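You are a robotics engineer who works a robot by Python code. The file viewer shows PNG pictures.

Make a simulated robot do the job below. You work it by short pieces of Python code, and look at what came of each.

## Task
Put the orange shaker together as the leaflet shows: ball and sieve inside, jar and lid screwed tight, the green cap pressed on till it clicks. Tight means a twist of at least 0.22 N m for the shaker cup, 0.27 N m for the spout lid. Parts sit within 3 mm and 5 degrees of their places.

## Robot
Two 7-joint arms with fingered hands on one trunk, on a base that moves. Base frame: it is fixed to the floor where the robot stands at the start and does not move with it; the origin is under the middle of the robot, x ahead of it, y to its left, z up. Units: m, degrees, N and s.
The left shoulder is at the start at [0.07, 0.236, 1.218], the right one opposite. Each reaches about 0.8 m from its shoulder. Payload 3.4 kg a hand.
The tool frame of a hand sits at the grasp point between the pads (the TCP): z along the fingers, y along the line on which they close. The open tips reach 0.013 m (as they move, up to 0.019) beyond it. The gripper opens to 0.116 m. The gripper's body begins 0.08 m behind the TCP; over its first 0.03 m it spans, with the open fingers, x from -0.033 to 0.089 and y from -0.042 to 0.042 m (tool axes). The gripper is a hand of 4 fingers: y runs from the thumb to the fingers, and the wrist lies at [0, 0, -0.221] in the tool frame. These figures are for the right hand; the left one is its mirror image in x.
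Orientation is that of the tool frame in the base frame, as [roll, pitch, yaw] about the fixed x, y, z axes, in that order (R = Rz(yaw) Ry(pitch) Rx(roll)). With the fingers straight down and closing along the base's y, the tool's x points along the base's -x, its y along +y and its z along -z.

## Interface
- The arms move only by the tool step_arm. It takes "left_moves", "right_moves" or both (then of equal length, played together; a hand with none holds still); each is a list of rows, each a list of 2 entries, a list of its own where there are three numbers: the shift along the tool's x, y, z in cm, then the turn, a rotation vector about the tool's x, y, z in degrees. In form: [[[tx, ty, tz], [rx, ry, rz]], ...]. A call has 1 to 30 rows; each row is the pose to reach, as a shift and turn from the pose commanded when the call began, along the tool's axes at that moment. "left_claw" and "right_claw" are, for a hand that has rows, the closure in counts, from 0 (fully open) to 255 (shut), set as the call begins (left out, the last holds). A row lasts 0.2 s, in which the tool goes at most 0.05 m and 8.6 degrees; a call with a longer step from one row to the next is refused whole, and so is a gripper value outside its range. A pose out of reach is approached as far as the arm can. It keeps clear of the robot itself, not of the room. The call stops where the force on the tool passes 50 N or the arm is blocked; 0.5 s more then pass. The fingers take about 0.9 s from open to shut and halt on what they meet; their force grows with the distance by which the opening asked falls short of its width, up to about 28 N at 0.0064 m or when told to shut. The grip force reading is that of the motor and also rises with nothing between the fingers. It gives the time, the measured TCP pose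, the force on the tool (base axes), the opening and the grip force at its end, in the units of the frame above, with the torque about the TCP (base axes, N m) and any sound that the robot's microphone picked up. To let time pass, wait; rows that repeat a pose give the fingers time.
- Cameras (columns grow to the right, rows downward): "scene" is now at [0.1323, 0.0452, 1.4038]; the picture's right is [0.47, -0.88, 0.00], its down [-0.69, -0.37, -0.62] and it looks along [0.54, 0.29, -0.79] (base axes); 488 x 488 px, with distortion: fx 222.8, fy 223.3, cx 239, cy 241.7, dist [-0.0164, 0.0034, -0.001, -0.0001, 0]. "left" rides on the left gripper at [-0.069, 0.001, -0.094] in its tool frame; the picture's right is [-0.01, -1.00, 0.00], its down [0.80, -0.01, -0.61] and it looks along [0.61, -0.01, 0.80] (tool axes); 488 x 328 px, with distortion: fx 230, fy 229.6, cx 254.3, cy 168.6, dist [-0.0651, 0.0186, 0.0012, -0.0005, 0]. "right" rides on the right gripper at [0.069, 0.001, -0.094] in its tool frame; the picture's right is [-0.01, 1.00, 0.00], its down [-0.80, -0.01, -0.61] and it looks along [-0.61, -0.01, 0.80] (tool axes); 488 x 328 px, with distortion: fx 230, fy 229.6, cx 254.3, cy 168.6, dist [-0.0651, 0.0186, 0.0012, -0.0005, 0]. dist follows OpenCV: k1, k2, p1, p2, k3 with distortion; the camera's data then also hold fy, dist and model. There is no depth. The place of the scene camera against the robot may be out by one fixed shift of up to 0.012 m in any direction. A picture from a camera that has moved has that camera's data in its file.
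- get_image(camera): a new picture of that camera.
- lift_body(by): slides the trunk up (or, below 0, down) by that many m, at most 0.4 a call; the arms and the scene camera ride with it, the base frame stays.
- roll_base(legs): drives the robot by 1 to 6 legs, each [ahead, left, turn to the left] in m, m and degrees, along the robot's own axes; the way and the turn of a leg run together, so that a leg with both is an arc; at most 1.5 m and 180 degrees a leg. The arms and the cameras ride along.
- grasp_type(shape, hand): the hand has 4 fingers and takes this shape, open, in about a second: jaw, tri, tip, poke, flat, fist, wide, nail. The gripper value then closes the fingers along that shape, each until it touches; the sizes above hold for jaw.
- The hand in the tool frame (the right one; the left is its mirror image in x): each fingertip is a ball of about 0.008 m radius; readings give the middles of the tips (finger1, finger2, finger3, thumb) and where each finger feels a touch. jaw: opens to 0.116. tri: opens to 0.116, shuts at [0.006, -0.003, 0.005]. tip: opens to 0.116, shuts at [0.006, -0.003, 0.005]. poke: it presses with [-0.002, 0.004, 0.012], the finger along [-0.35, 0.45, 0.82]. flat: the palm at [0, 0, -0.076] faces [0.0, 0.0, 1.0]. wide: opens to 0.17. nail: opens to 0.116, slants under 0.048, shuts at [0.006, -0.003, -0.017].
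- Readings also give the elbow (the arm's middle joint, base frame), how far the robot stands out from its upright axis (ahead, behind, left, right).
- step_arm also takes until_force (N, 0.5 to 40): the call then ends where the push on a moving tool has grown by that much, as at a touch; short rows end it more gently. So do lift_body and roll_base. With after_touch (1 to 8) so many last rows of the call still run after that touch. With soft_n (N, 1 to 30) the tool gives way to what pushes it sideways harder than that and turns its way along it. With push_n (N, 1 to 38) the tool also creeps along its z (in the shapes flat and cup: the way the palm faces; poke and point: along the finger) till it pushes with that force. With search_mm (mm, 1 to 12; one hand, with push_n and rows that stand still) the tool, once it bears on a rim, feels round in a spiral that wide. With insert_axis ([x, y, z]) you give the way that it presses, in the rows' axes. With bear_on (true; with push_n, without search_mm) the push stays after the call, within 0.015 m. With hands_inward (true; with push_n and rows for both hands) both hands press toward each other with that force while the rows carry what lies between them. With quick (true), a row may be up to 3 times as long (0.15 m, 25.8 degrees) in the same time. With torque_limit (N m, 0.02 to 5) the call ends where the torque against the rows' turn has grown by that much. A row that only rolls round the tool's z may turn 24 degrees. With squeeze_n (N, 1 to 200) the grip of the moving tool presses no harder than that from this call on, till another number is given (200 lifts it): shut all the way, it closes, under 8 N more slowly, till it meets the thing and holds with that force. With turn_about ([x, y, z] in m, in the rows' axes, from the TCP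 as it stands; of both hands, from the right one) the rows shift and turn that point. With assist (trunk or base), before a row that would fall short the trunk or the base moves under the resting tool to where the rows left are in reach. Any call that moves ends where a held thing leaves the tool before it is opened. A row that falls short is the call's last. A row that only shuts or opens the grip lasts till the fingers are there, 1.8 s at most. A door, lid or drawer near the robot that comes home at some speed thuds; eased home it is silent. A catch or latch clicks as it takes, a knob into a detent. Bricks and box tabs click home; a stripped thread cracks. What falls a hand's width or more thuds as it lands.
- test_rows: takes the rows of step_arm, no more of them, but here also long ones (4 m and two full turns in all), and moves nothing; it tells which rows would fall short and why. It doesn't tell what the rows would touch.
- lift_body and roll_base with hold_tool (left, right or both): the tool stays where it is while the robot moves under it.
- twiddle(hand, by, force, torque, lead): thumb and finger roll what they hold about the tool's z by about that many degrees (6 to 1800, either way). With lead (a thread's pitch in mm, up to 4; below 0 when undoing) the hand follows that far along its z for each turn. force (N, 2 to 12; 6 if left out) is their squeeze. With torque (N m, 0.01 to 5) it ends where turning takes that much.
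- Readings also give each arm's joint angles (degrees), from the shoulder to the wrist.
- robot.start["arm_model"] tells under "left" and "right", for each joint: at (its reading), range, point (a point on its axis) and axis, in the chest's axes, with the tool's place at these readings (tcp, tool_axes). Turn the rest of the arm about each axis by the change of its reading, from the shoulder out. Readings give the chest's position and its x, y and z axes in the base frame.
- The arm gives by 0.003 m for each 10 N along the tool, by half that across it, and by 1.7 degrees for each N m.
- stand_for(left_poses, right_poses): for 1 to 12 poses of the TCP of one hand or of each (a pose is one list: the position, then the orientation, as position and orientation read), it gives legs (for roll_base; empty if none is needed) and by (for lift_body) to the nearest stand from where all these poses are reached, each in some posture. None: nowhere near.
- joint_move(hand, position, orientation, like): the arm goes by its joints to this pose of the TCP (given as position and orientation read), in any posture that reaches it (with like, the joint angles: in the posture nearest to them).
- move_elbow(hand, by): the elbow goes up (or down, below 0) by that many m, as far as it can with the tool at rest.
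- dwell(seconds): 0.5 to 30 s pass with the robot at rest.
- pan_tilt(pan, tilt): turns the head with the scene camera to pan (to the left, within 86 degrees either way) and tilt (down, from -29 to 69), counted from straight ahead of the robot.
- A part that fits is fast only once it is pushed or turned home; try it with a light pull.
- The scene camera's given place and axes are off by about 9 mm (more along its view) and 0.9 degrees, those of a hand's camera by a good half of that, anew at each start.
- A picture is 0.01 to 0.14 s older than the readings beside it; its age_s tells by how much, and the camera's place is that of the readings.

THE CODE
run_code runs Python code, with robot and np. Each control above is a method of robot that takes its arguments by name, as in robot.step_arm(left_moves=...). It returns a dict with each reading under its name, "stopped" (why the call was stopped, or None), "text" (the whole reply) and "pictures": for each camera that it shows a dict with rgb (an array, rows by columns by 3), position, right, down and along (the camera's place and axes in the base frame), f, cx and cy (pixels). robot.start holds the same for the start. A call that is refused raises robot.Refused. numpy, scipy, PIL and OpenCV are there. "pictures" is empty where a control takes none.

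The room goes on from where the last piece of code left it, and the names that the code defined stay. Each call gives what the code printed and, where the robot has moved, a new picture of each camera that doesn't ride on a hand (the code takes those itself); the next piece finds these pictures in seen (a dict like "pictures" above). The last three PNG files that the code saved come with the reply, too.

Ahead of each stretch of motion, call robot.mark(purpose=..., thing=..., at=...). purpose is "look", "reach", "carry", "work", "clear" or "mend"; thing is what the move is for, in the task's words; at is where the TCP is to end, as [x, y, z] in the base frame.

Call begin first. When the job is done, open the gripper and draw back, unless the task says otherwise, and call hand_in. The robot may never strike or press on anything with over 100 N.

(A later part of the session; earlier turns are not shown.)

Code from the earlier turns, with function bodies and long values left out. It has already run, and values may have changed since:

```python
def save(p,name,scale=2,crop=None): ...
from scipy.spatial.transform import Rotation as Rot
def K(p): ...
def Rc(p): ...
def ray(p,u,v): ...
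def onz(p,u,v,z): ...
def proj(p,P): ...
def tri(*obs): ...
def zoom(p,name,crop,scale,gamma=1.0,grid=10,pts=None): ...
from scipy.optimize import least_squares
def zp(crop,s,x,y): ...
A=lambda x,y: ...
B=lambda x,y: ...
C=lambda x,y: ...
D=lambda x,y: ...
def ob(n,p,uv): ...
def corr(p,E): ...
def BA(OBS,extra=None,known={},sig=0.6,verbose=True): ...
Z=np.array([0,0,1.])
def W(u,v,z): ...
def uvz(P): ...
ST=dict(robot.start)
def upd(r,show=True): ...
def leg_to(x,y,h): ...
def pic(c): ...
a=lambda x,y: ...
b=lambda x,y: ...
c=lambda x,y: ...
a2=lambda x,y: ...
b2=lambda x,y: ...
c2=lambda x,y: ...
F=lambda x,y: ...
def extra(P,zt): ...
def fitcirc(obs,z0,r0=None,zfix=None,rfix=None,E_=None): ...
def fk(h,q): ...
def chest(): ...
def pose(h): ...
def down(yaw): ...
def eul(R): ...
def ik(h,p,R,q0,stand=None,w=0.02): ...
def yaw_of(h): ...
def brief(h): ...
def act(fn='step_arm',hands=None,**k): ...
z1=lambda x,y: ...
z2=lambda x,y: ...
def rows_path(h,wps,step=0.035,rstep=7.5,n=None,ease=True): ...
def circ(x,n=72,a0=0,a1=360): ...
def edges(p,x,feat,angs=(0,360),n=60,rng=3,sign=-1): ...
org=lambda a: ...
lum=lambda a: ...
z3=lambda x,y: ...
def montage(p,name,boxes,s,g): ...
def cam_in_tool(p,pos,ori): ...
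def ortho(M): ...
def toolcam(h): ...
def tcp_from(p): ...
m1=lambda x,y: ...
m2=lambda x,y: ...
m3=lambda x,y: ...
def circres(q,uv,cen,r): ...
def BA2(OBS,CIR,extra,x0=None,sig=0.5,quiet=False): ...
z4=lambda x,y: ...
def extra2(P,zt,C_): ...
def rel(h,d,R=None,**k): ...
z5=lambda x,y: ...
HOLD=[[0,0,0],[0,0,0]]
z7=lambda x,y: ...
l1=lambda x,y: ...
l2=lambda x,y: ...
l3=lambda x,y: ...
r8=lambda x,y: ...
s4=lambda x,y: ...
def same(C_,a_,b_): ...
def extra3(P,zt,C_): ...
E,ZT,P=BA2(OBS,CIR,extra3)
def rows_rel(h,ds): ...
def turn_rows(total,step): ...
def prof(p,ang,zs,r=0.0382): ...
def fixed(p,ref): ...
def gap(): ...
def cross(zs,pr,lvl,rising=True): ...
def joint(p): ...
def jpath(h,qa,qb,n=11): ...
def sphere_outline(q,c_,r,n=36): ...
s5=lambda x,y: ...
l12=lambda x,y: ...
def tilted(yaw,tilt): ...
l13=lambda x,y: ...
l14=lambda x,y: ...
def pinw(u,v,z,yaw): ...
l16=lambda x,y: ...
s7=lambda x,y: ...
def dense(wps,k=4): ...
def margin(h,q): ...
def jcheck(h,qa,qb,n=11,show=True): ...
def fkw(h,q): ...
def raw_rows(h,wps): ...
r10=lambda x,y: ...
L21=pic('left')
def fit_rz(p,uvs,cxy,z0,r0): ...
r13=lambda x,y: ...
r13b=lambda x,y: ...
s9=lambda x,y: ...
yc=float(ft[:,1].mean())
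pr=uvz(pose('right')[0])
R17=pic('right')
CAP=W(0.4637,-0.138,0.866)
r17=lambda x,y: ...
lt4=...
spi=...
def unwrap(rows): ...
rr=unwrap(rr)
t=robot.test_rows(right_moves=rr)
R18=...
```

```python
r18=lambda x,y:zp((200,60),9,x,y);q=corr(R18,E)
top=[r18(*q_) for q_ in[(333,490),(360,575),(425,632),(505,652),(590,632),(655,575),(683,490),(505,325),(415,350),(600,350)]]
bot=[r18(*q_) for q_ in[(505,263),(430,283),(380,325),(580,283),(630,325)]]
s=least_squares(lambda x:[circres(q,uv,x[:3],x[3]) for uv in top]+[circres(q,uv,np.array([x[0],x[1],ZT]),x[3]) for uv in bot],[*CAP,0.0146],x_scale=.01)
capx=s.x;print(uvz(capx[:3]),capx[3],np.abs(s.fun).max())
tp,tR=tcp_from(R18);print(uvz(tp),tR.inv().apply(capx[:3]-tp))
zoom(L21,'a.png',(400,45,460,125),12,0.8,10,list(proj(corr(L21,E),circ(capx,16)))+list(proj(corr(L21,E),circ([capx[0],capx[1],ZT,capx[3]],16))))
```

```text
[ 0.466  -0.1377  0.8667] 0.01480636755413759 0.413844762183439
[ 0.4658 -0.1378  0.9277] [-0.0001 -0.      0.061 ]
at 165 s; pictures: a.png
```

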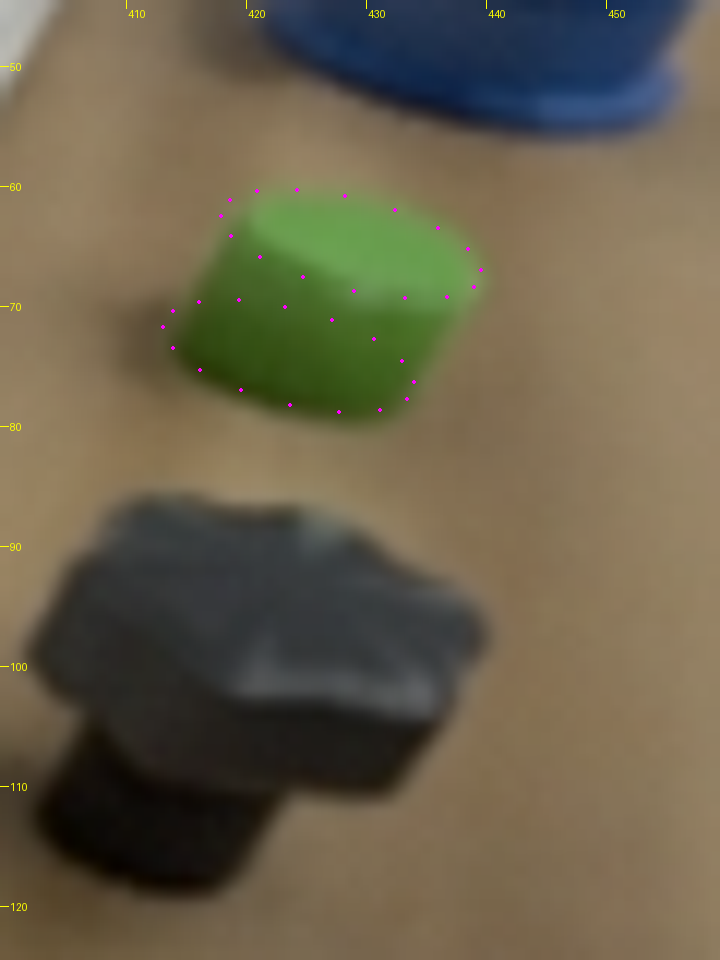

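```python
act(right_moves=rows_rel('right',[-Z*0.016,-Z*0.034,-Z*0.048,-Z*0.054]),right_claw=195)
act(right_moves=rows_rel('right',[-Z*0.003,-Z*0.005,-Z*0.007]),until_force=3)
r=act(right_moves=[HOLD],right_claw=255,squeeze_n=200);print(r.get('right_touch'),r['right_fingertips'])
R19=pic('right');zoom(R19,'a.png',(170,80,340,230),6,0.7,10);print(uvz(tcp_from(R19)[0]))
```

```text
t 166.7 stopped: None {'left_touch': [[-0.0194, 0.0403, 0.0044], [0.0182, 0.0388, 0.0038], [0.0181, -0.0373, 0.0058], [-0.0191, -0.0391, 0.0039]], "right joints allow a turn about the tool's z of": [40.0, -300.0]}
right uvz [ 0.4631 -0.1368  0.8708] yaw -176.2 zaxis [ 0.0001 -0.0017 -1.    ] F [ 0.2  0.3 -0.2] M [ 0.002 -0.032  0.02 ] w 0.0276 ff 0.0 q [96.3, 94.8, -124.5, 134.7, -111.2, 70.7, 129.8] elbow [ 0.237 -0.312  1.201]
t 167.9 stopped: None {'left_touch': [[-0.0186, 0.0412, 0.0039], [0.0177, 0.0391, 0.0037], [0.0178, -0.036, 0.0049], [-0.019, -0.0396, 0.0036]], 'right_touch': [None, None, None, [0.0203, -0.0226, 0.0141]], "right joints allow a turn about the tool's z of": [40.0, -300.0]}
right uvz [ 0.4639 -0.1386  0.8632] yaw -176.2 zaxis [ 0.0001 -0.0017 -1.    ] F [0.1 0.1 1.6] M [-0.027  0.017  0.   ] w 0.0277 ff 0.0 q [95.5, 93.9, -125.0, 133.9, -111.8, 69.5, 130.2] elbow [ 0.24  -0.314  1.201]
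t 169.6 stopped: None {'left_mean force': [-0.09, 0.52, 0.61], 'left_touch': [[-0.0192, 0.0411, 0.0041], [0.0183, 0.0387, 0.004], [0.0183, -0.0372, 0.0052], [-0.0186, -0.039, 0.0032]], 'right_mean force': [0.09, -0.52, 2.47], "right joints allow a turn about the tool's z of": [40.0, -300.0]}
right uvz [ 0.4633 -0.1373  0.8615] yaw -176.2 zaxis [-0.0016 -0.0019 -1.    ] F [-0.1 -0.5  0.7] M [-0.007  0.012  0.01 ] w 0.0 ff 28.0 q [95.5, 93.8, -125.1, 133.9, -111.8, 69.4, 130.3] elbow [ 0.242 -0.314  1.201]
None [[0.0192, 0.0039, 0.0029], [-0.0194, 0.0013, 0.0021], [-0.0186, -0.0037, 0.0025], [0.0191, -0.0017, 0.0027]]
[ 0.4634 -0.1371  0.8669]
at 170 s; pictures: scene, a.png
```

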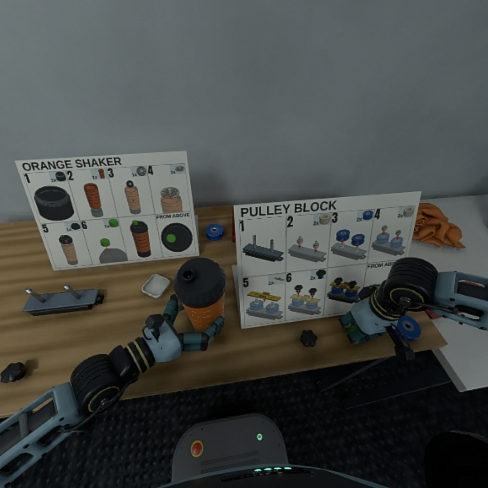

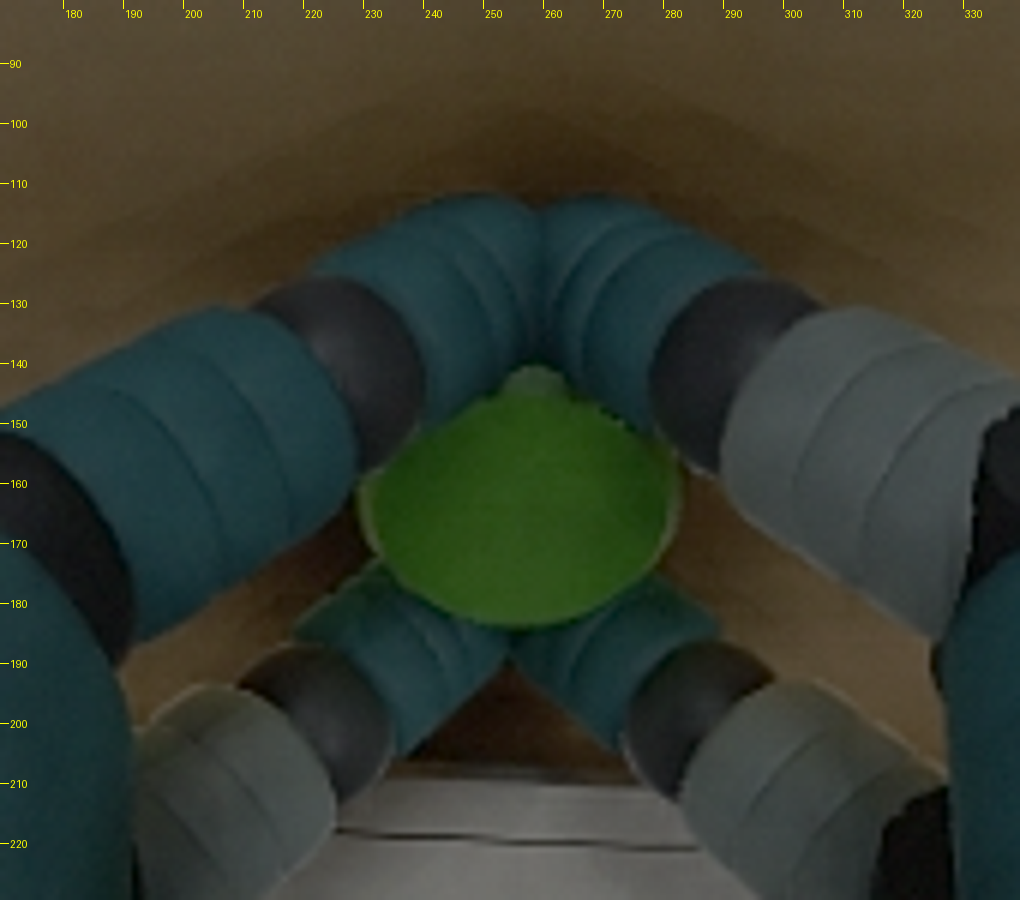

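```python
robot.mark(purpose='carry',thing='green cap',at=W(0.5385,0.2288,1.085).tolist())
r=act(right_moves=rows_rel('right',[Z*0.005,Z*0.012,Z*0.02]));print(r.get('right_touch'),r['right_fingertips'])
R20=pic('right');zoom(R20,'a.png',(170,80,340,230),6,0.7,10);L22=pic('left');zoom(L22,'b.png',(380,0,488,125),8,0.8,10)
```

```text
t 170.9 stopped: None {'left_touch': [[-0.0192, 0.0407, 0.0041], [0.018, 0.0388, 0.0045], [0.0189, -0.0374, 0.0049], [-0.019, -0.0395, 0.0036]], "right joints allow a turn about the tool's z of": [40.0, -300.0]}
right uvz [ 0.4645 -0.1368  0.8844] yaw -176.2 zaxis [-0.  0. -1.] F [ 0.2 -0.8  0.2] M [ 0.007 -0.012  0.   ] w 0.0 ff 28.0 q [96.8, 95.9, -122.1, 135.9, -109.3, 73.1, 129.1] elbow [ 0.233 -0.311  1.2  ]
None [[0.0189, 0.0045, 0.0022], [-0.0194, 0.0041, 0.003], [-0.019, -0.0018, 0.0011], [0.02, -0.0013, 0.0019]]
at 171 s; pictures: scene, a.png, b.png
```

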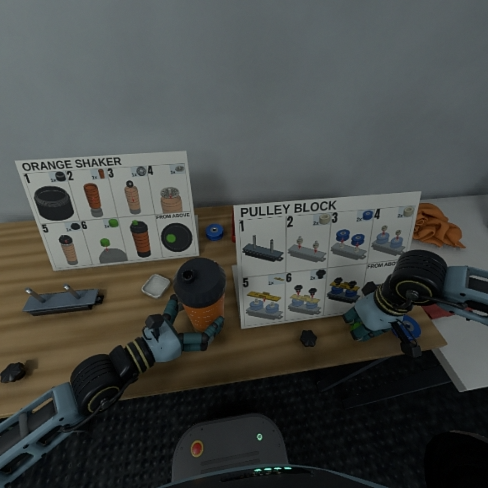

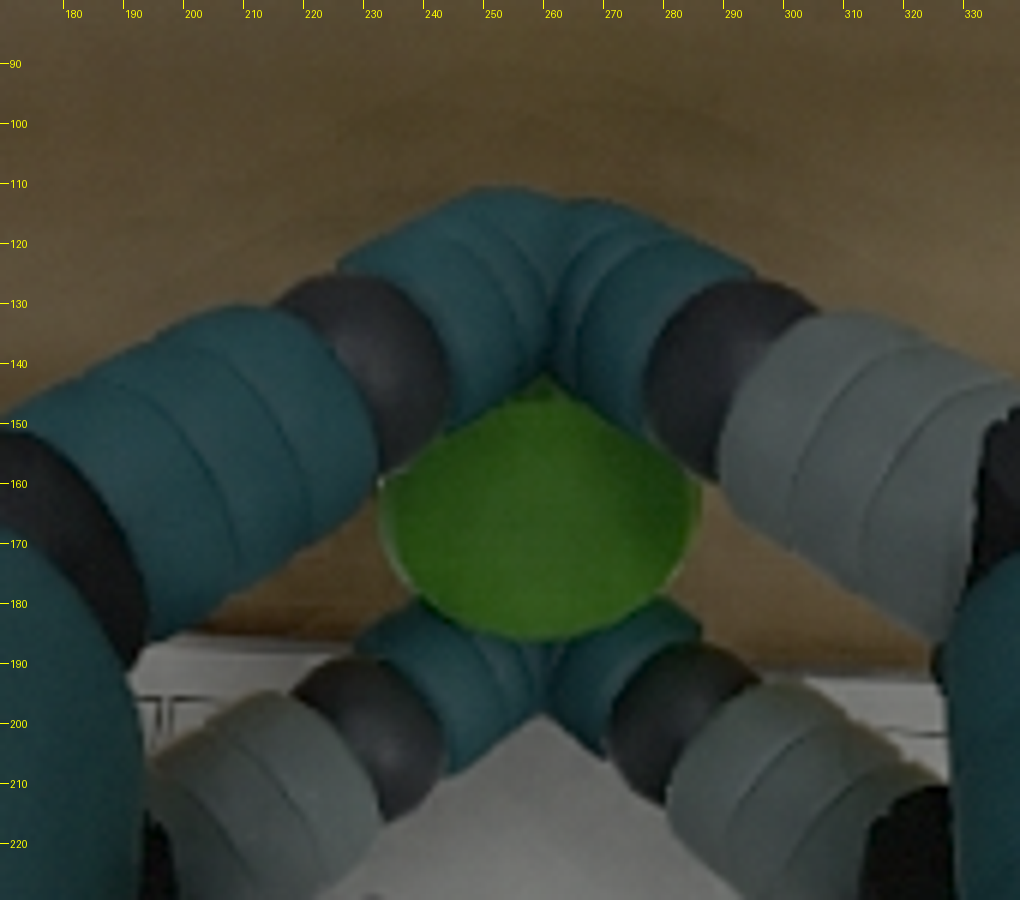

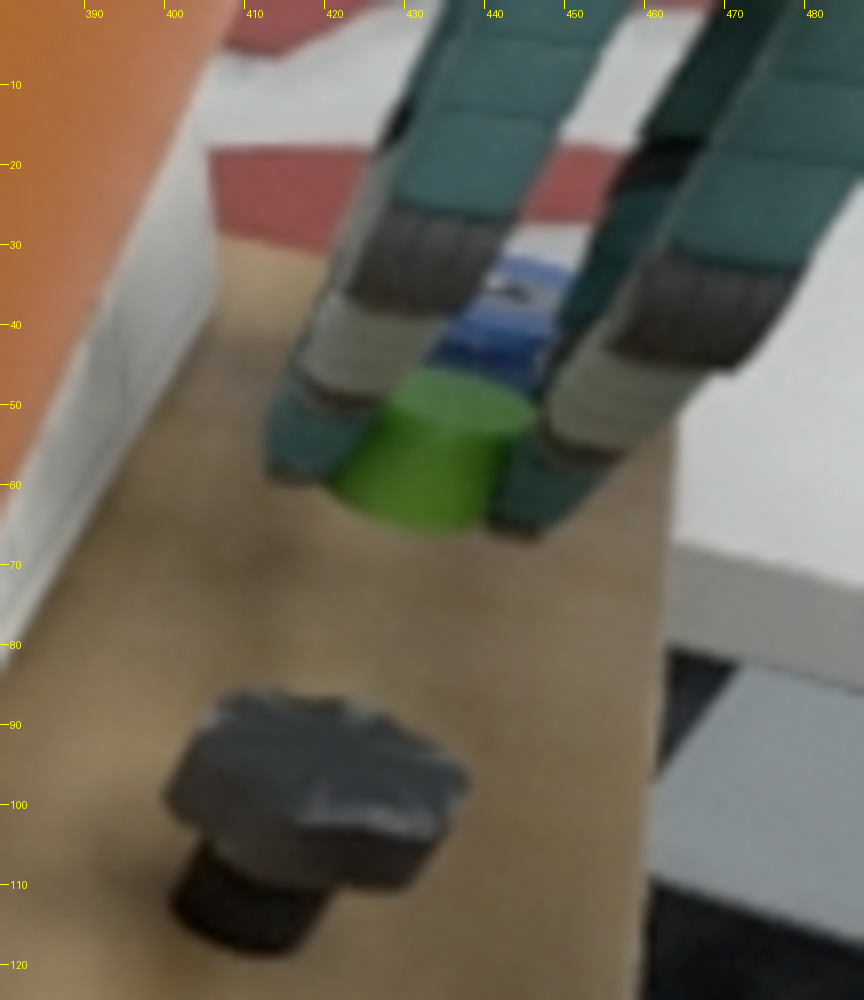

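```python
SP=W(0.5385,0.2288,1.0808)
rr=rows_path('right',[(W(0.468,-0.13,0.96),down(-172)),(W(0.49,-0.03,1.10),down(-152)),(W(0.525,0.13,1.165),down(-130)),(W(0.5385,0.2288,1.165),down(-120))],step=0.028)
t=robot.test_rows(right_moves=rr);print(len(rr),t['text'])
if 'every row' in t['text']:
    r=act(right_moves=rr);print(r.get('right_touch'),r['right_fingertips'])
    R21=pic('right');q=corr(R21,E);zoom(R21,'a.png',(185,30,335,210),6,0.55,10,proj(q,circ([*SP,0.0086],16)))
```

```text
19 every row is in reach
right fingertips at the last pose, as now bent (base frame): [[0.453, 0.335, 1.161], [0.464, 0.372, 1.161], [0.47, 0.37, 1.163], [0.458, 0.333, 1.162]]
t 176.1 stopped: None {'left_touch': [[-0.0198, 0.04, 0.0045], [0.0179, 0.0388, 0.0036], [0.0177, -0.0375, 0.005], [-0.0191, -0.0387, 0.0037]], "right joints allow a turn about the tool's z of": [100.0, -290.0]}
right uvz [0.5345 0.2274 1.1655] yaw -120.0 zaxis [ 0.0072  0.0019 -1.    ] F [0.  0.  0.3] M [-0.007  0.012  0.   ] w 0.0 ff 27.7 q [118.3, 12.5, -88.1, 95.4, -62.1, 94.9, 114.3] elbow [ 0.477 -0.069  1.346]
None [[0.0189, 0.0045, 0.0022], [-0.0194, 0.0041, 0.003], [-0.019, -0.0018, 0.0011], [0.02, -0.0013, 0.0019]]
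at 176 s; pictures: scene, a.png
```

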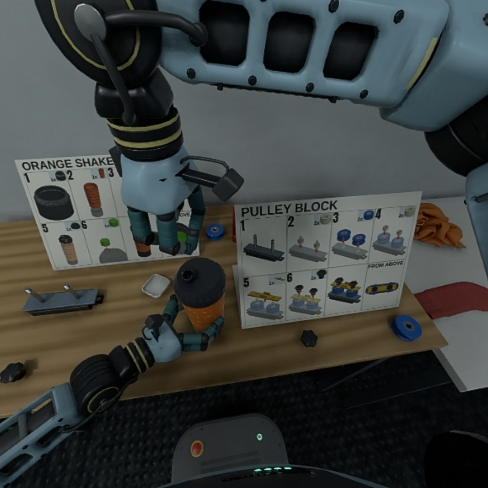

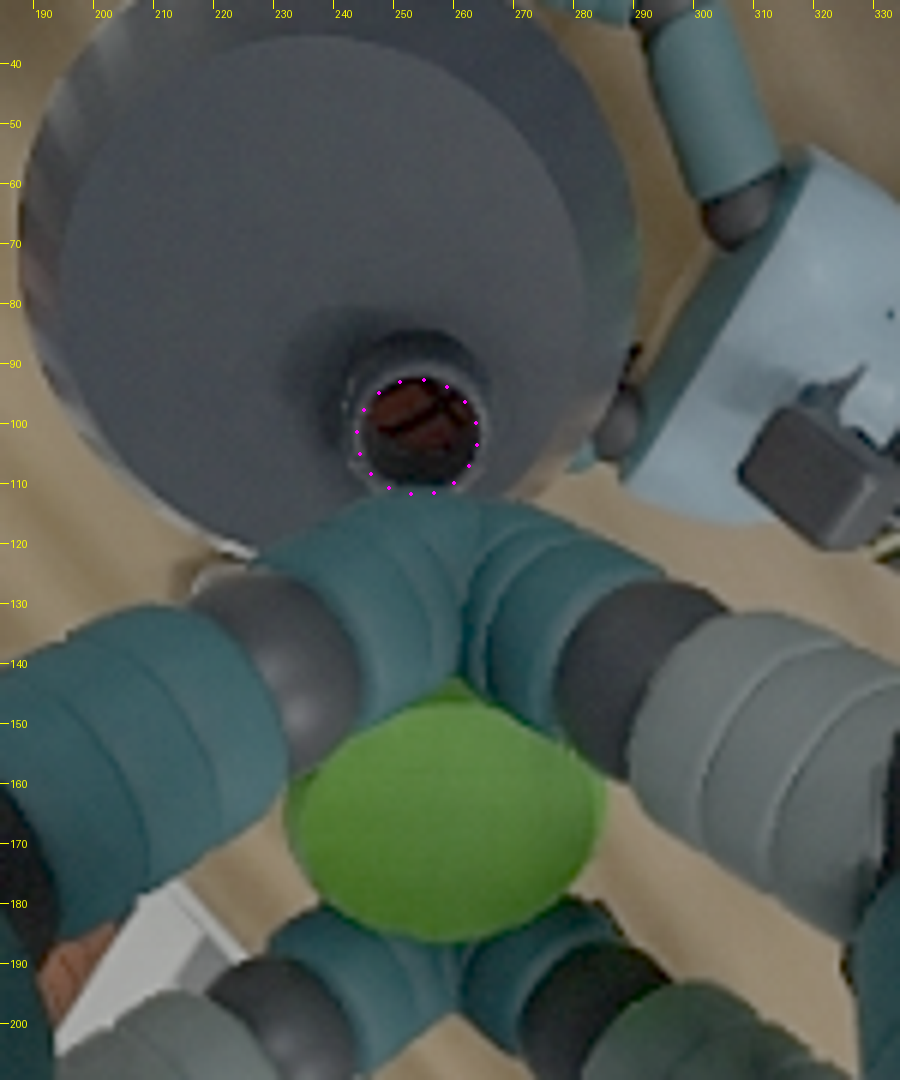

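```python
r21=lambda x,y:zp((185,30),6,x,y)
lt5=fitcirc([(R21,[r21(*q_) for q_ in[(62,270),(80,180),(150,95),(250,45),(330,36),(440,62),(530,140),(582,260),(570,380),(80,375),(130,470)]])],1.067,rfix=0.0381)
spts=[r21(*q_) for q_ in[(358,432),(375,393),(418,376),(463,392),(481,432),(463,472),(420,488),(376,472)]]
sp2=fitcirc([(R21,spts)],1.08,zfix=lt5[2]+0.013);sp3=fitcirc([(R21,spts)],1.08,zfix=SP[2])
cp_=fitcirc([(R21,[r21(*q_) for q_ in[(286,810),(300,865),(350,918),(400,937),(450,942),(510,932),(560,905),(595,855),(607,800),(455,698)]])],1.17,rfix=0.0148)
tp,tR=tcp_from(R21);print('tcp',uvz(tp),'cap in tool',tR.inv().apply(cp_[:3]-tp),'z axis',uvz(tR.apply([0,0,1])))
print('spout-cap',uvz(sp2[:3]-cp_[:3]),uvz(sp3[:3]-cp_[:3]))
S13=pic('scene');zoom(S13,'a.png',(150,215,235,300),12,0.6,10)
```

```text
c [0.476  0.3388 1.066 ] uvz [0.5445 0.2117 1.066 ] r 0.0381 rms px 0.4 sd [0.0002 0.0002 0.001  9.    ]
c [0.4656 0.354  1.079 ] uvz [0.5382 0.2289 1.079 ] r 0.0086 rms px 0.16 sd [0.0002 0.0002 9.     0.0002]
c [0.4654 0.3533 1.0808] uvz [0.5378 0.2283 1.0808] r 0.0086 rms px 0.16 sd [0.0002 0.0002 9.     0.0002]
c [0.4638 0.3581 1.1669] uvz [0.5374 0.2334 1.1669] r 0.0148 rms px 0.37 sd [0.0002 0.0007 0.0008 9.    ]
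tcp [0.5362 0.2286 1.1678] cap in tool [-0.0047  0.0013  0.0009] z axis [ 0.0077  0.0015 -1.    ]
spout-cap [ 0.0008 -0.0044 -0.0879] [ 0.0004 -0.0051 -0.0861]
at 176 s; pictures: a.png
```

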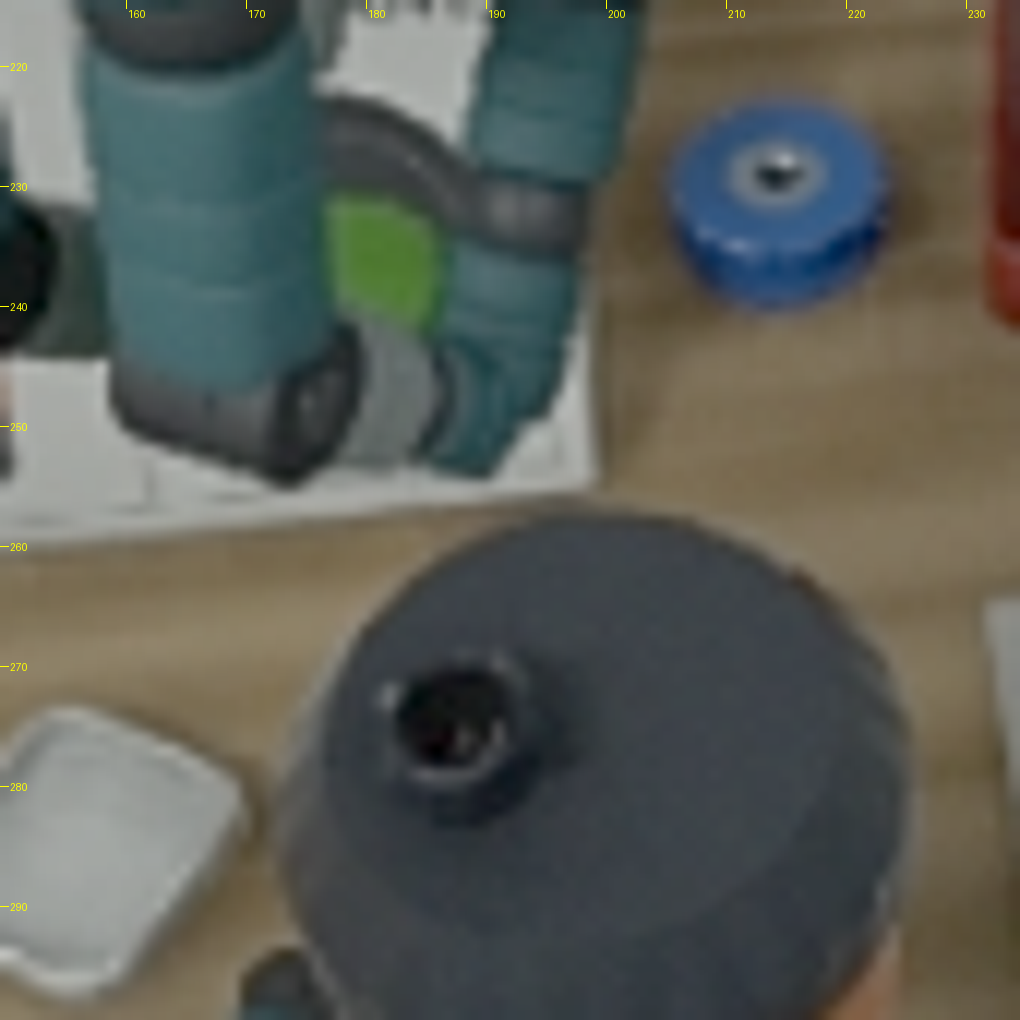

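```python
q=corr(toolcam('right'),E)
def rays_fit(uvs,xfix=None,zfix=None):
    def f(x):
        c_=np.array([x[0] if xfix is None else xfix,x[1],x[2] if zfix is None else zfix]);return [circres(q,uv,c_,x[3]) for uv in uvs]+[1e-3*x[0],1e-3*x[2]]
    s=least_squares(f,[0,0,0,.014],x_scale=.01);print(s.x,'xfix',xfix,'zfix',zfix,np.abs(s.fun).max().round(2))
c21=[r21(*q_) for q_ in[(286,810),(300,865),(350,918),(400,937),(450,942),(510,932),(560,905),(595,855),(607,800),(455,698)]]
r19=lambda x,y:zp((170,80),6,x,y)
c19=[r19(*q_) for q_ in[(358,505),(372,550),(420,602),(470,622),(520,628),(580,618),(630,592),(668,545),(682,495),(535,392)]]
rays_fit(c21,xfix=0);rays_fit(c21,zfix=-0.002);rays_fit(c19,xfix=0);rays_fit(c19,zfix=0.0)
tp20,tR20=tcp_from(R20);q2=corr(L22,E);pts=[]
for zt in(-0.004,0.011):
    pts+=[tp20+tR20.apply([0.0148*np.cos(a_),0.0013+0.0148*np.sin(a_),zt]) for a_ in np.linspace(0,2*np.pi,16,endpoint=False)]
pts+=[tp20+tR20.apply([sx*0.019,0.004,0.0025]) for sx in(1,-1)]
zoom(L22,'a.png',(405,35,465,75),18,0.7,10,proj(q2,pts))
```

```text
[ 0.      0.0011 -0.0053  0.0139] xfix 0 zfix None 0.73
[-0.0025  0.0012  0.      0.0144] xfix None zfix -0.002 0.73
[ 0.     -0.0004 -0.0035  0.0139] xfix 0 zfix None 1.46
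[-0.0026 -0.0003  0.      0.0144] xfix None zfix 0.0 1.46
at 176 s; pictures: a.png
```

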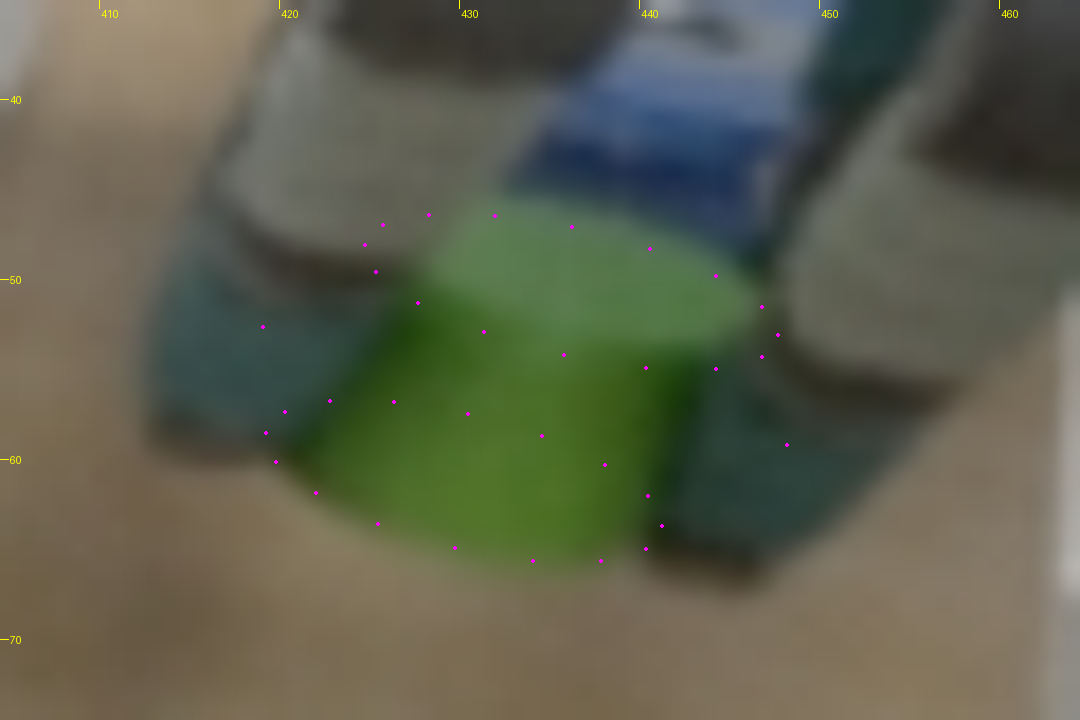

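```python
capT=np.array([-0.0004,0.0012,0.011])
spm=(sp2[:3]+sp3[:3])/2
zax=W(-0.007,-0.006,-1);zax/=np.linalg.norm(zax);Rd=down(-120);ax_=np.cross([0,0,-1.],zax);Rd=Rot.from_rotvec(ax_)*Rd
dd=spm+Z*0.012-(tp+Rd.apply(capT));print(uvz(dd))
p0=pose('right')[0]
act(right_moves=rows_path('right',[(p0+np.array([dd[0],dd[1],dd[2]*0.5]),Rd),(p0+dd,Rd)],step=0.015))
R22=pic('right');q=corr(R22,E);zoom(R22,'a.png',(150,20,340,210),5.5,0.55,10,proj(q,circ([*lt5[:3],0.0381],36)))
S14=pic('scene');zoom(S14,'b.png',(150,230,235,315),11,0.6,10)
```

```text
[ 0.0028 -0.0009 -0.0649]
t 177.7 stopped: None {'left_touch': [[-0.0193, 0.0409, 0.0041], [0.018, 0.0393, 0.0044], [0.0179, -0.0371, 0.0051], [-0.0191, -0.0396, 0.0038]], "right joints allow a turn about the tool's z of": [100.0, -290.0]}
right uvz [0.5384 0.2272 1.0994] yaw -119.9 zaxis [-0.0067 -0.0082 -0.9999] F [-0.8  0.4  0. ] M [ 0.01  -0.002 -0.01 ] w 0.0 ff 28.4 q [112.9, 13.1, -93.3, 100.1, -67.5, 88.7, 115.7] elbow [ 0.488 -0.07   1.322]
at 178 s; pictures: scene, a.png, b.png
```

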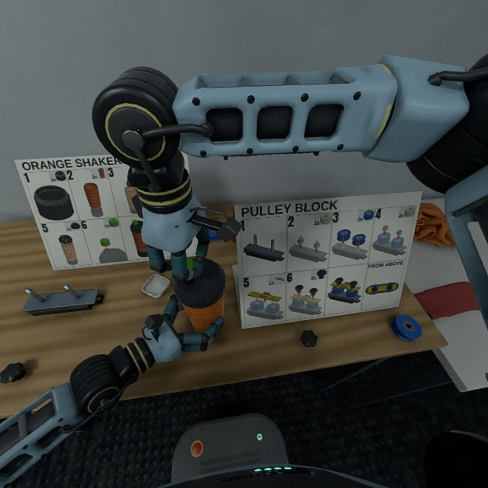

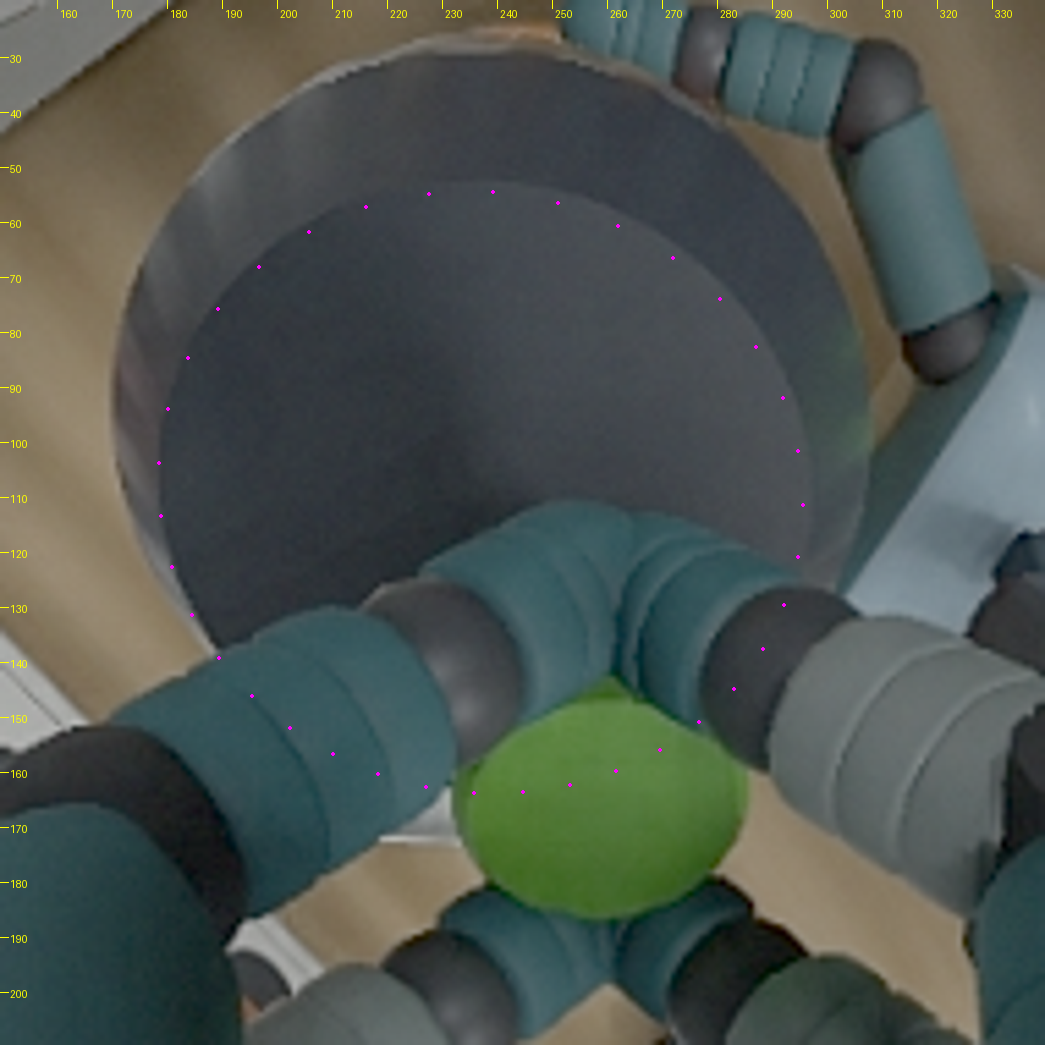

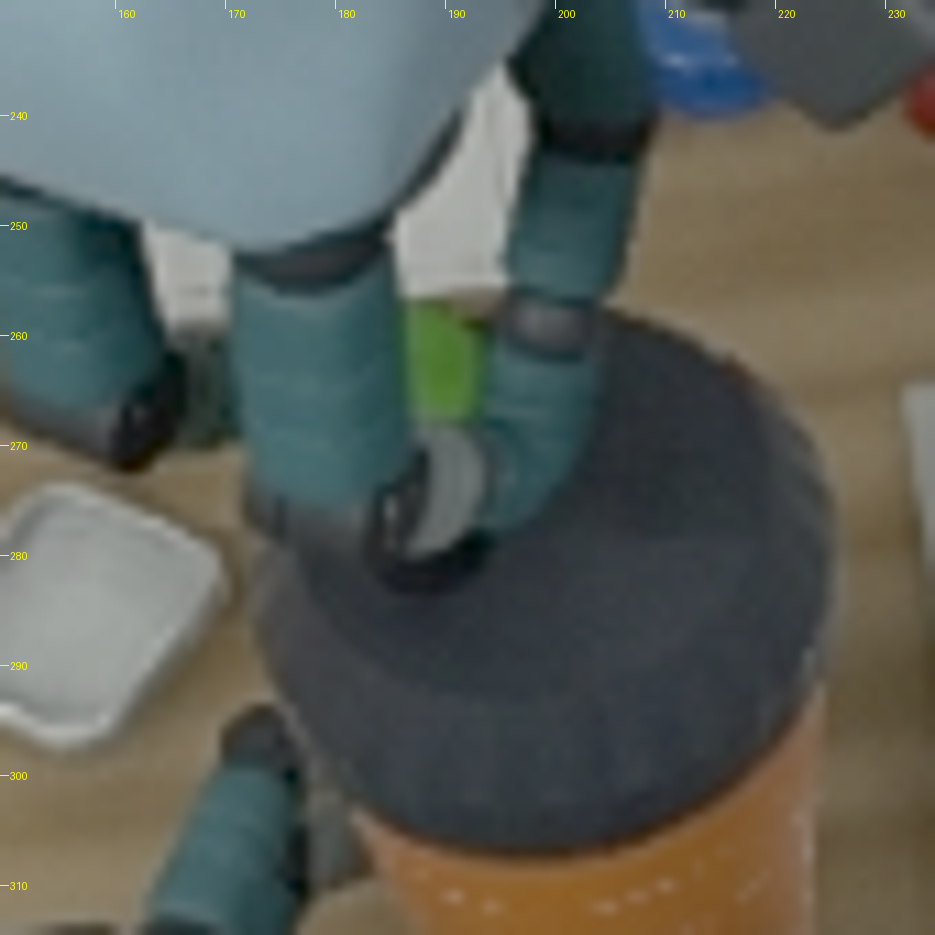

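```python
r22=lambda x,y:zp((150,20),5.5,x,y)
lt6=fitcirc([(R22,[r22(*q_) for q_ in[(160,490),(172,570),(212,645),(185,360),(260,255),(365,197),(480,180),(600,208),(700,270),(770,360),(811,480),(806,560)]])],1.067,rfix=0.0381)
so_=0.5*((spi[:3]-lt4[:3])+(sp2[:3]-lt5[:3]));print('spout from lid centre',uvz(spi[:3]-lt4[:3]),uvz(sp2[:3]-lt5[:3]))
tp,tR=tcp_from(R22);cb_=tp+tR.apply(capT);dd=lt6[:3]+so_-cb_;print('tcp',uvz(tp),'spout - cap bottom',uvz(dd),tR.inv().apply(dd))
```

```text
c [0.4752 0.3379 1.0673] uvz [0.5436 0.211  1.0673] r 0.0381 rms px 0.35 sd [0.0001 0.0002 0.0005 9.    ]
spout from lid centre [-0.0067  0.0174  0.013 ] [-0.0063  0.0172  0.013 ]
tcp [0.5386 0.2262 1.1033] spout - cap bottom [-0.0006  0.0013 -0.0119] [-0.0009  0.0011  0.0119]
at 178 s; pictures: none, as the robot has not moved
```

```python
d=W(-0.0005,0.0011,0);z_before=pose('right')[0][2]
ds=[d-Z*0.004,d-Z*0.008]+[d-Z*z for z in np.arange(0.0095,0.0261,0.0012)]
r=act(right_moves=rows_rel('right',ds),until_force=3,hands=['right','left'])
print('down',z_before-pose('right')[0][2],r.get('right_touch'),r['right_fingertips'])
R23=pic('right');zoom(R23,'a.png',(150,20,340,210),5.5,0.55,10)
```

```text
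t 181.5 stopped: stopped in row 16 (right hand): the force on the tool changed by as much as was asked; the commanded pose now lies on the row's line, as far along as the tool got {'left_touch': [[-0.0191, 0.0403, 0.0046], [0.0192, 0.0392, 0.004], [0.0184, -0.037, 0.0049], [-0.0187, -0.0385, 0.0038]], "right joints allow a turn about the tool's z of": [100.0, -290.0], 'stopped in row 16 (right hand)': "the force on the tool changed by as much as was asked; the commanded pose now lies on the row's line, as far along as the tool got"}
right uvz [0.5366 0.2286 1.0783] yaw -119.9 zaxis [-0.0059 -0.0067 -1.    ] F [-0.4 -0.1  1.8] M [ 0.034 -0.029  0.03 ] w 0.0 ff 28.2 q [111.0, 13.0, -95.1, 101.6, -69.7, 86.1, 116.6] elbow [ 0.494 -0.073  1.313]
left uvz [0.5389 0.2142 0.9224] yaw 125.9 zaxis [ 0.5579 -0.8064 -0.1959] F [-0.9  0.2  0.3] M [ 0.007 -0.095 -0.02 ] w 0.0704 ff 27.6 q [-9.4, 48.6, -41.6, 127.2, -139.6, 6.0, -103.9] elbow [0.227 0.629 1.019]
down 0.021099999999999897 None [[0.0189, 0.0045, 0.0022], [-0.0194, 0.0041, 0.003], [-0.019, -0.0018, 0.0011], [0.02, -0.0013, 0.0019]]
at 181 s; pictures: scene, a.png
```

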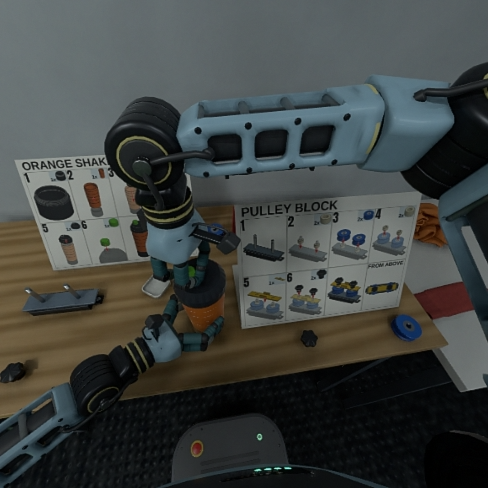

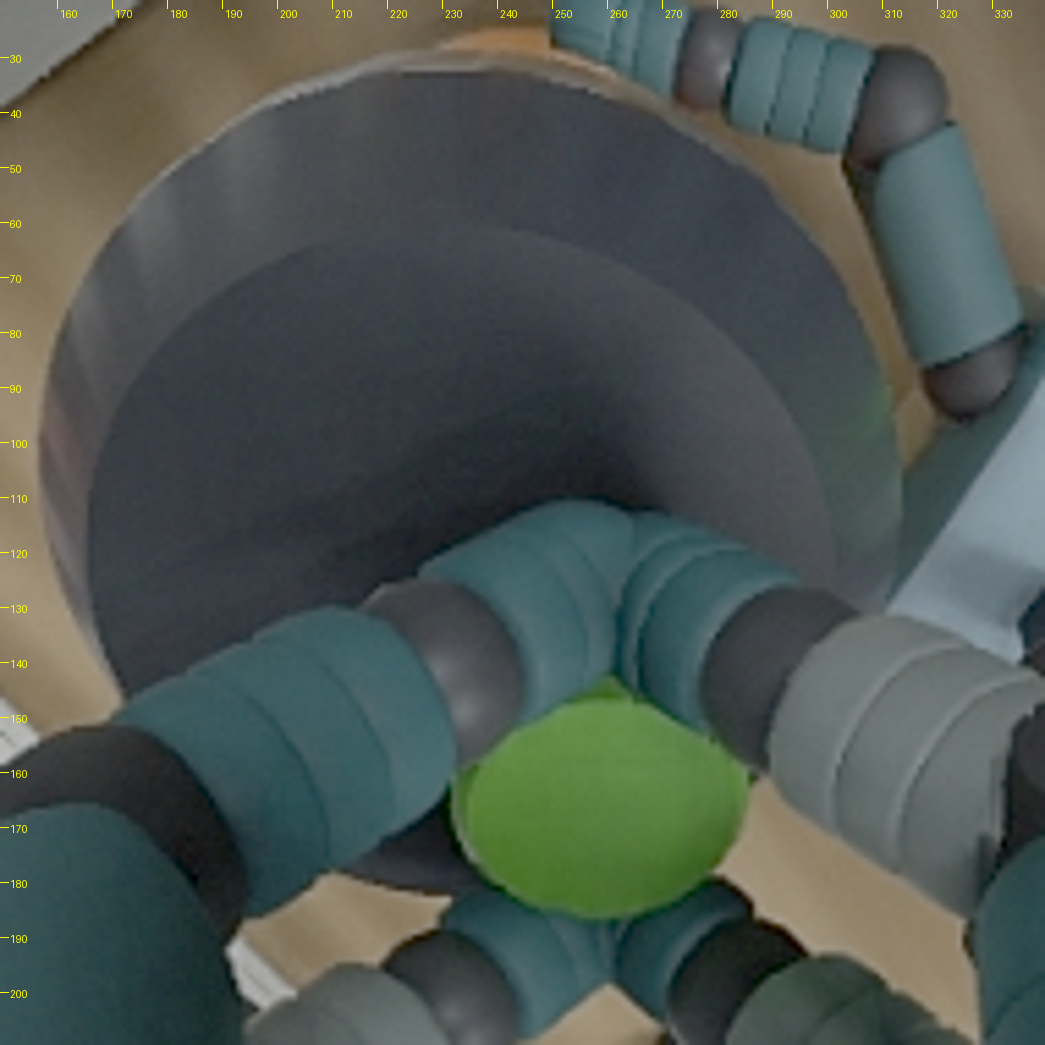

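```python
lt7=fitcirc([(R23,[r22(*q_) for q_ in[(86,550),(95,635),(122,695),(110,420),(190,310),(310,243),(450,224),(590,250),(710,320),(795,430),(835,560),(350,877),(420,892)]])],1.067,rfix=0.0381)
tp,tR=tcp_from(R23);print('lid top in tool',tR.inv().apply(lt7[:3]-tp),'spout in tool',tR.inv().apply(lt7[:3]+so_-tp))
robot.mark(purpose='work',thing='green cap',at=W(0.537,0.2286,1.076).tolist())
z_before=pose('right')[0][2]
r=act(right_moves=[HOLD]*8,push_n=20,hands=['right','left'])
print('down',z_before-pose('right')[0][2],r.get('right_touch'),r['right_fingertips'],r.get('heard'))
R24=pic('right');zoom(R24,'a.png',(150,20,340,210),5.5,0.55,10)
```

```text
c [0.4744 0.3388 1.066 ] uvz [0.543 0.212 1.066] r 0.0381 rms px 0.25 sd [0.0001 0.0001 0.0003 9.    ]
lid top in tool [ 0.0114 -0.0132  0.0132] spout in tool [-0.0002  0.0011  0.0001]
t 183.8 stopped: None {'left_mean force': [1.76, 0.49, 0.07], 'left_touch': [[-0.0192, 0.0404, 0.0041], [0.0187, 0.039, 0.0036], [0.0175, -0.0364, 0.0045], [-0.0186, -0.0383, 0.0043]], 'right_mean force': [-1.3, 0.51, 17.22], "right joints allow a turn about the tool's z of": [100.0, -290.0]}
right uvz [0.5364 0.2281 1.0766] yaw -119.9 zaxis [-0.0039  0.0002 -1.    ] F [-1.5  1.  20. ] M [0.151 0.065 0.01 ] w 0.0 ff 28.3 q [110.8, 13.3, -95.2, 101.7, -70.0, 85.8, 116.4] elbow [ 0.492 -0.074  1.31 ]
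left uvz [0.5387 0.2141 0.9222] yaw 125.8 zaxis [ 0.5553 -0.8087 -0.1942] F [ 1.6 -0.2  0.1] M [ 0.014 -0.066 -0.01 ] w 0.0699 ff 28.1 q [-9.0, 48.6, -41.9, 126.9, -139.4, 5.9, -103.9] elbow [0.23  0.625 1.018]
down 0.0017000000000000348 None [[0.0189, 0.0045, 0.0022], [-0.0183, 0.0022, 0.0032], [-0.019, -0.0018, 0.0011], [0.02, -0.0013, 0.0019]] None
at 184 s; pictures: scene, a.png
```

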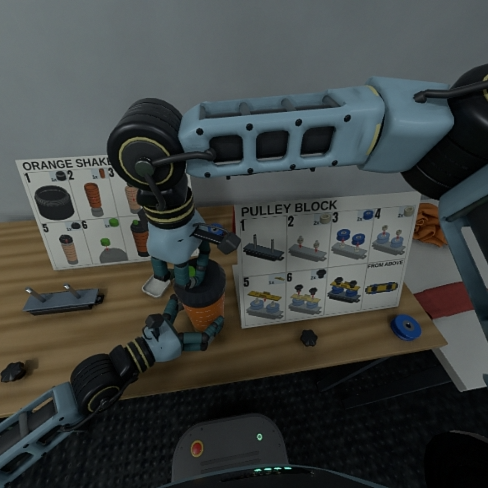

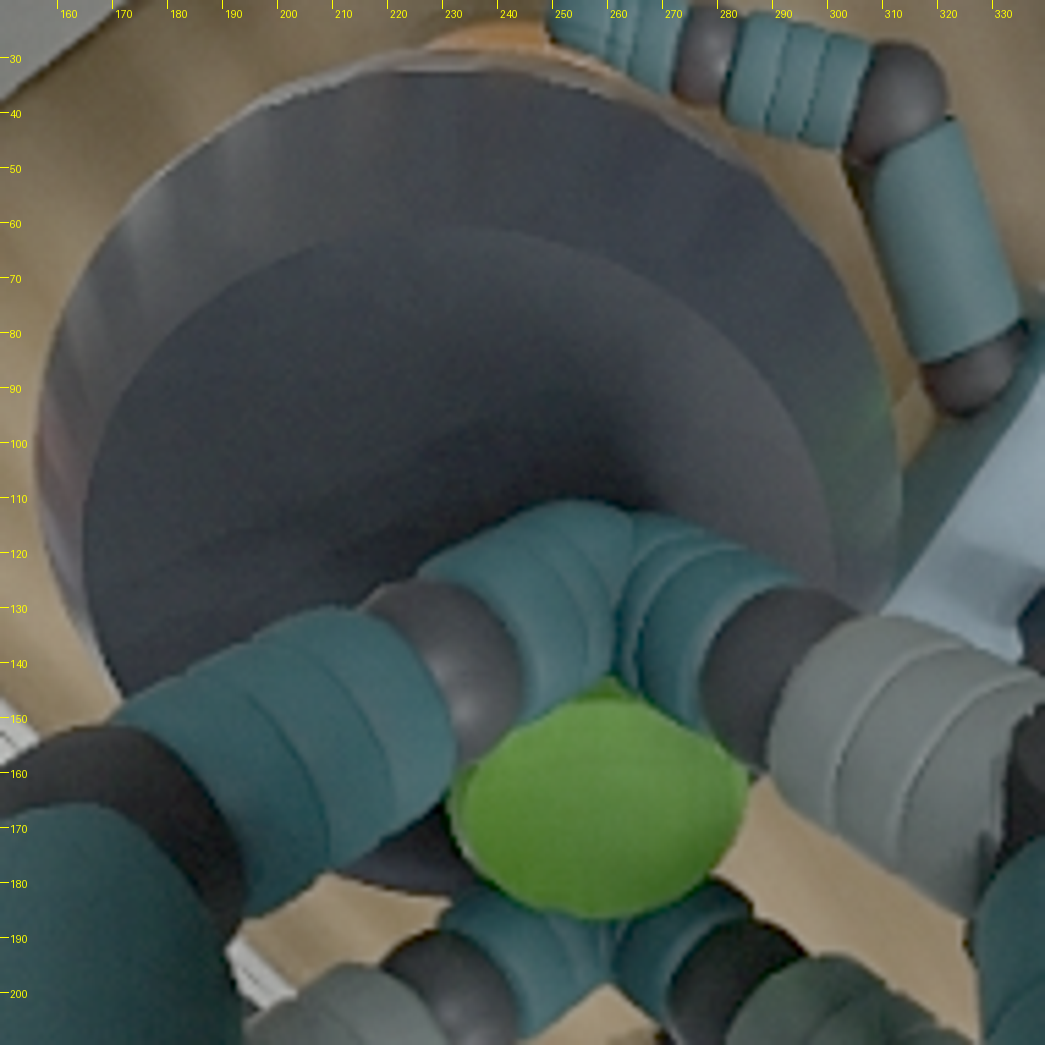

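```python
r=act(right_moves=[[[0,0,-0.4],[0,0,0]],[[0,0,-0.7],[0,0,0]]])
r=act(right_moves=[HOLD],right_claw=205);print(r.get('right_touch'),r['right_fingertips'])
R25=pic('right');zoom(R25,'a.png',(150,20,340,210),5.5,0.55,10)
```

```text
t 184.9 stopped: None {'left_touch': [[-0.0191, 0.0404, 0.0036], [0.0178, 0.0382, 0.0048], [0.0187, -0.0368, 0.0047], [-0.0192, -0.0394, 0.004]], "right joints allow a turn about the tool's z of": [100.0, -290.0]}
right uvz [0.5355 0.2288 1.0778] yaw -119.7 zaxis [-0.0058 -0.0067 -1.    ] F [0.2 0.5 4.6] M [ 0.061 -0.005  0.03 ] w 0.0 ff 28.4 q [111.0, 13.1, -95.1, 101.7, -69.8, 86.1, 116.6] elbow [ 0.491 -0.074  1.313]
t 186.8 stopped: None {'left_mean force': [0.09, -0.24, 0.1], 'left_touch': [[-0.0192, 0.041, 0.0038], [0.0176, 0.0388, 0.0031], [0.0186, -0.037, 0.0054], [-0.0188, -0.0391, 0.0038]], 'right_mean force': [-0.3, 0.0, 1.47], 'right_touch': [[0.0119, 0.0087, 0.0019], [-0.0118, 0.0096, 0.0022], None, [0.0168, -0.0161, 0.0114]], "right joints allow a turn about the tool's z of": [100.0, -290.0]}
right uvz [0.5355 0.2287 1.0775] yaw -119.8 zaxis [-0.0061 -0.0106 -0.9999] F [ 0.6 -0.7  2.3] M [-0.029  0.007 -0.01 ] w 0.0184 ff 0.0 q [111.0, 13.0, -95.2, 101.6, -69.8, 86.2, 116.7] elbow [ 0.491 -0.074  1.313]
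[[0.0119, 0.0087, 0.0019], [-0.0118, 0.0096, 0.0022], None, [0.0168, -0.0161, 0.0114]] [[0.0183, 0.0104, 0.0016], [-0.0192, 0.0113, 0.0025], [-0.019, -0.0111, 0.003], [0.0172, -0.0154, 0.0026]]
at 187 s; pictures: scene, a.png
```

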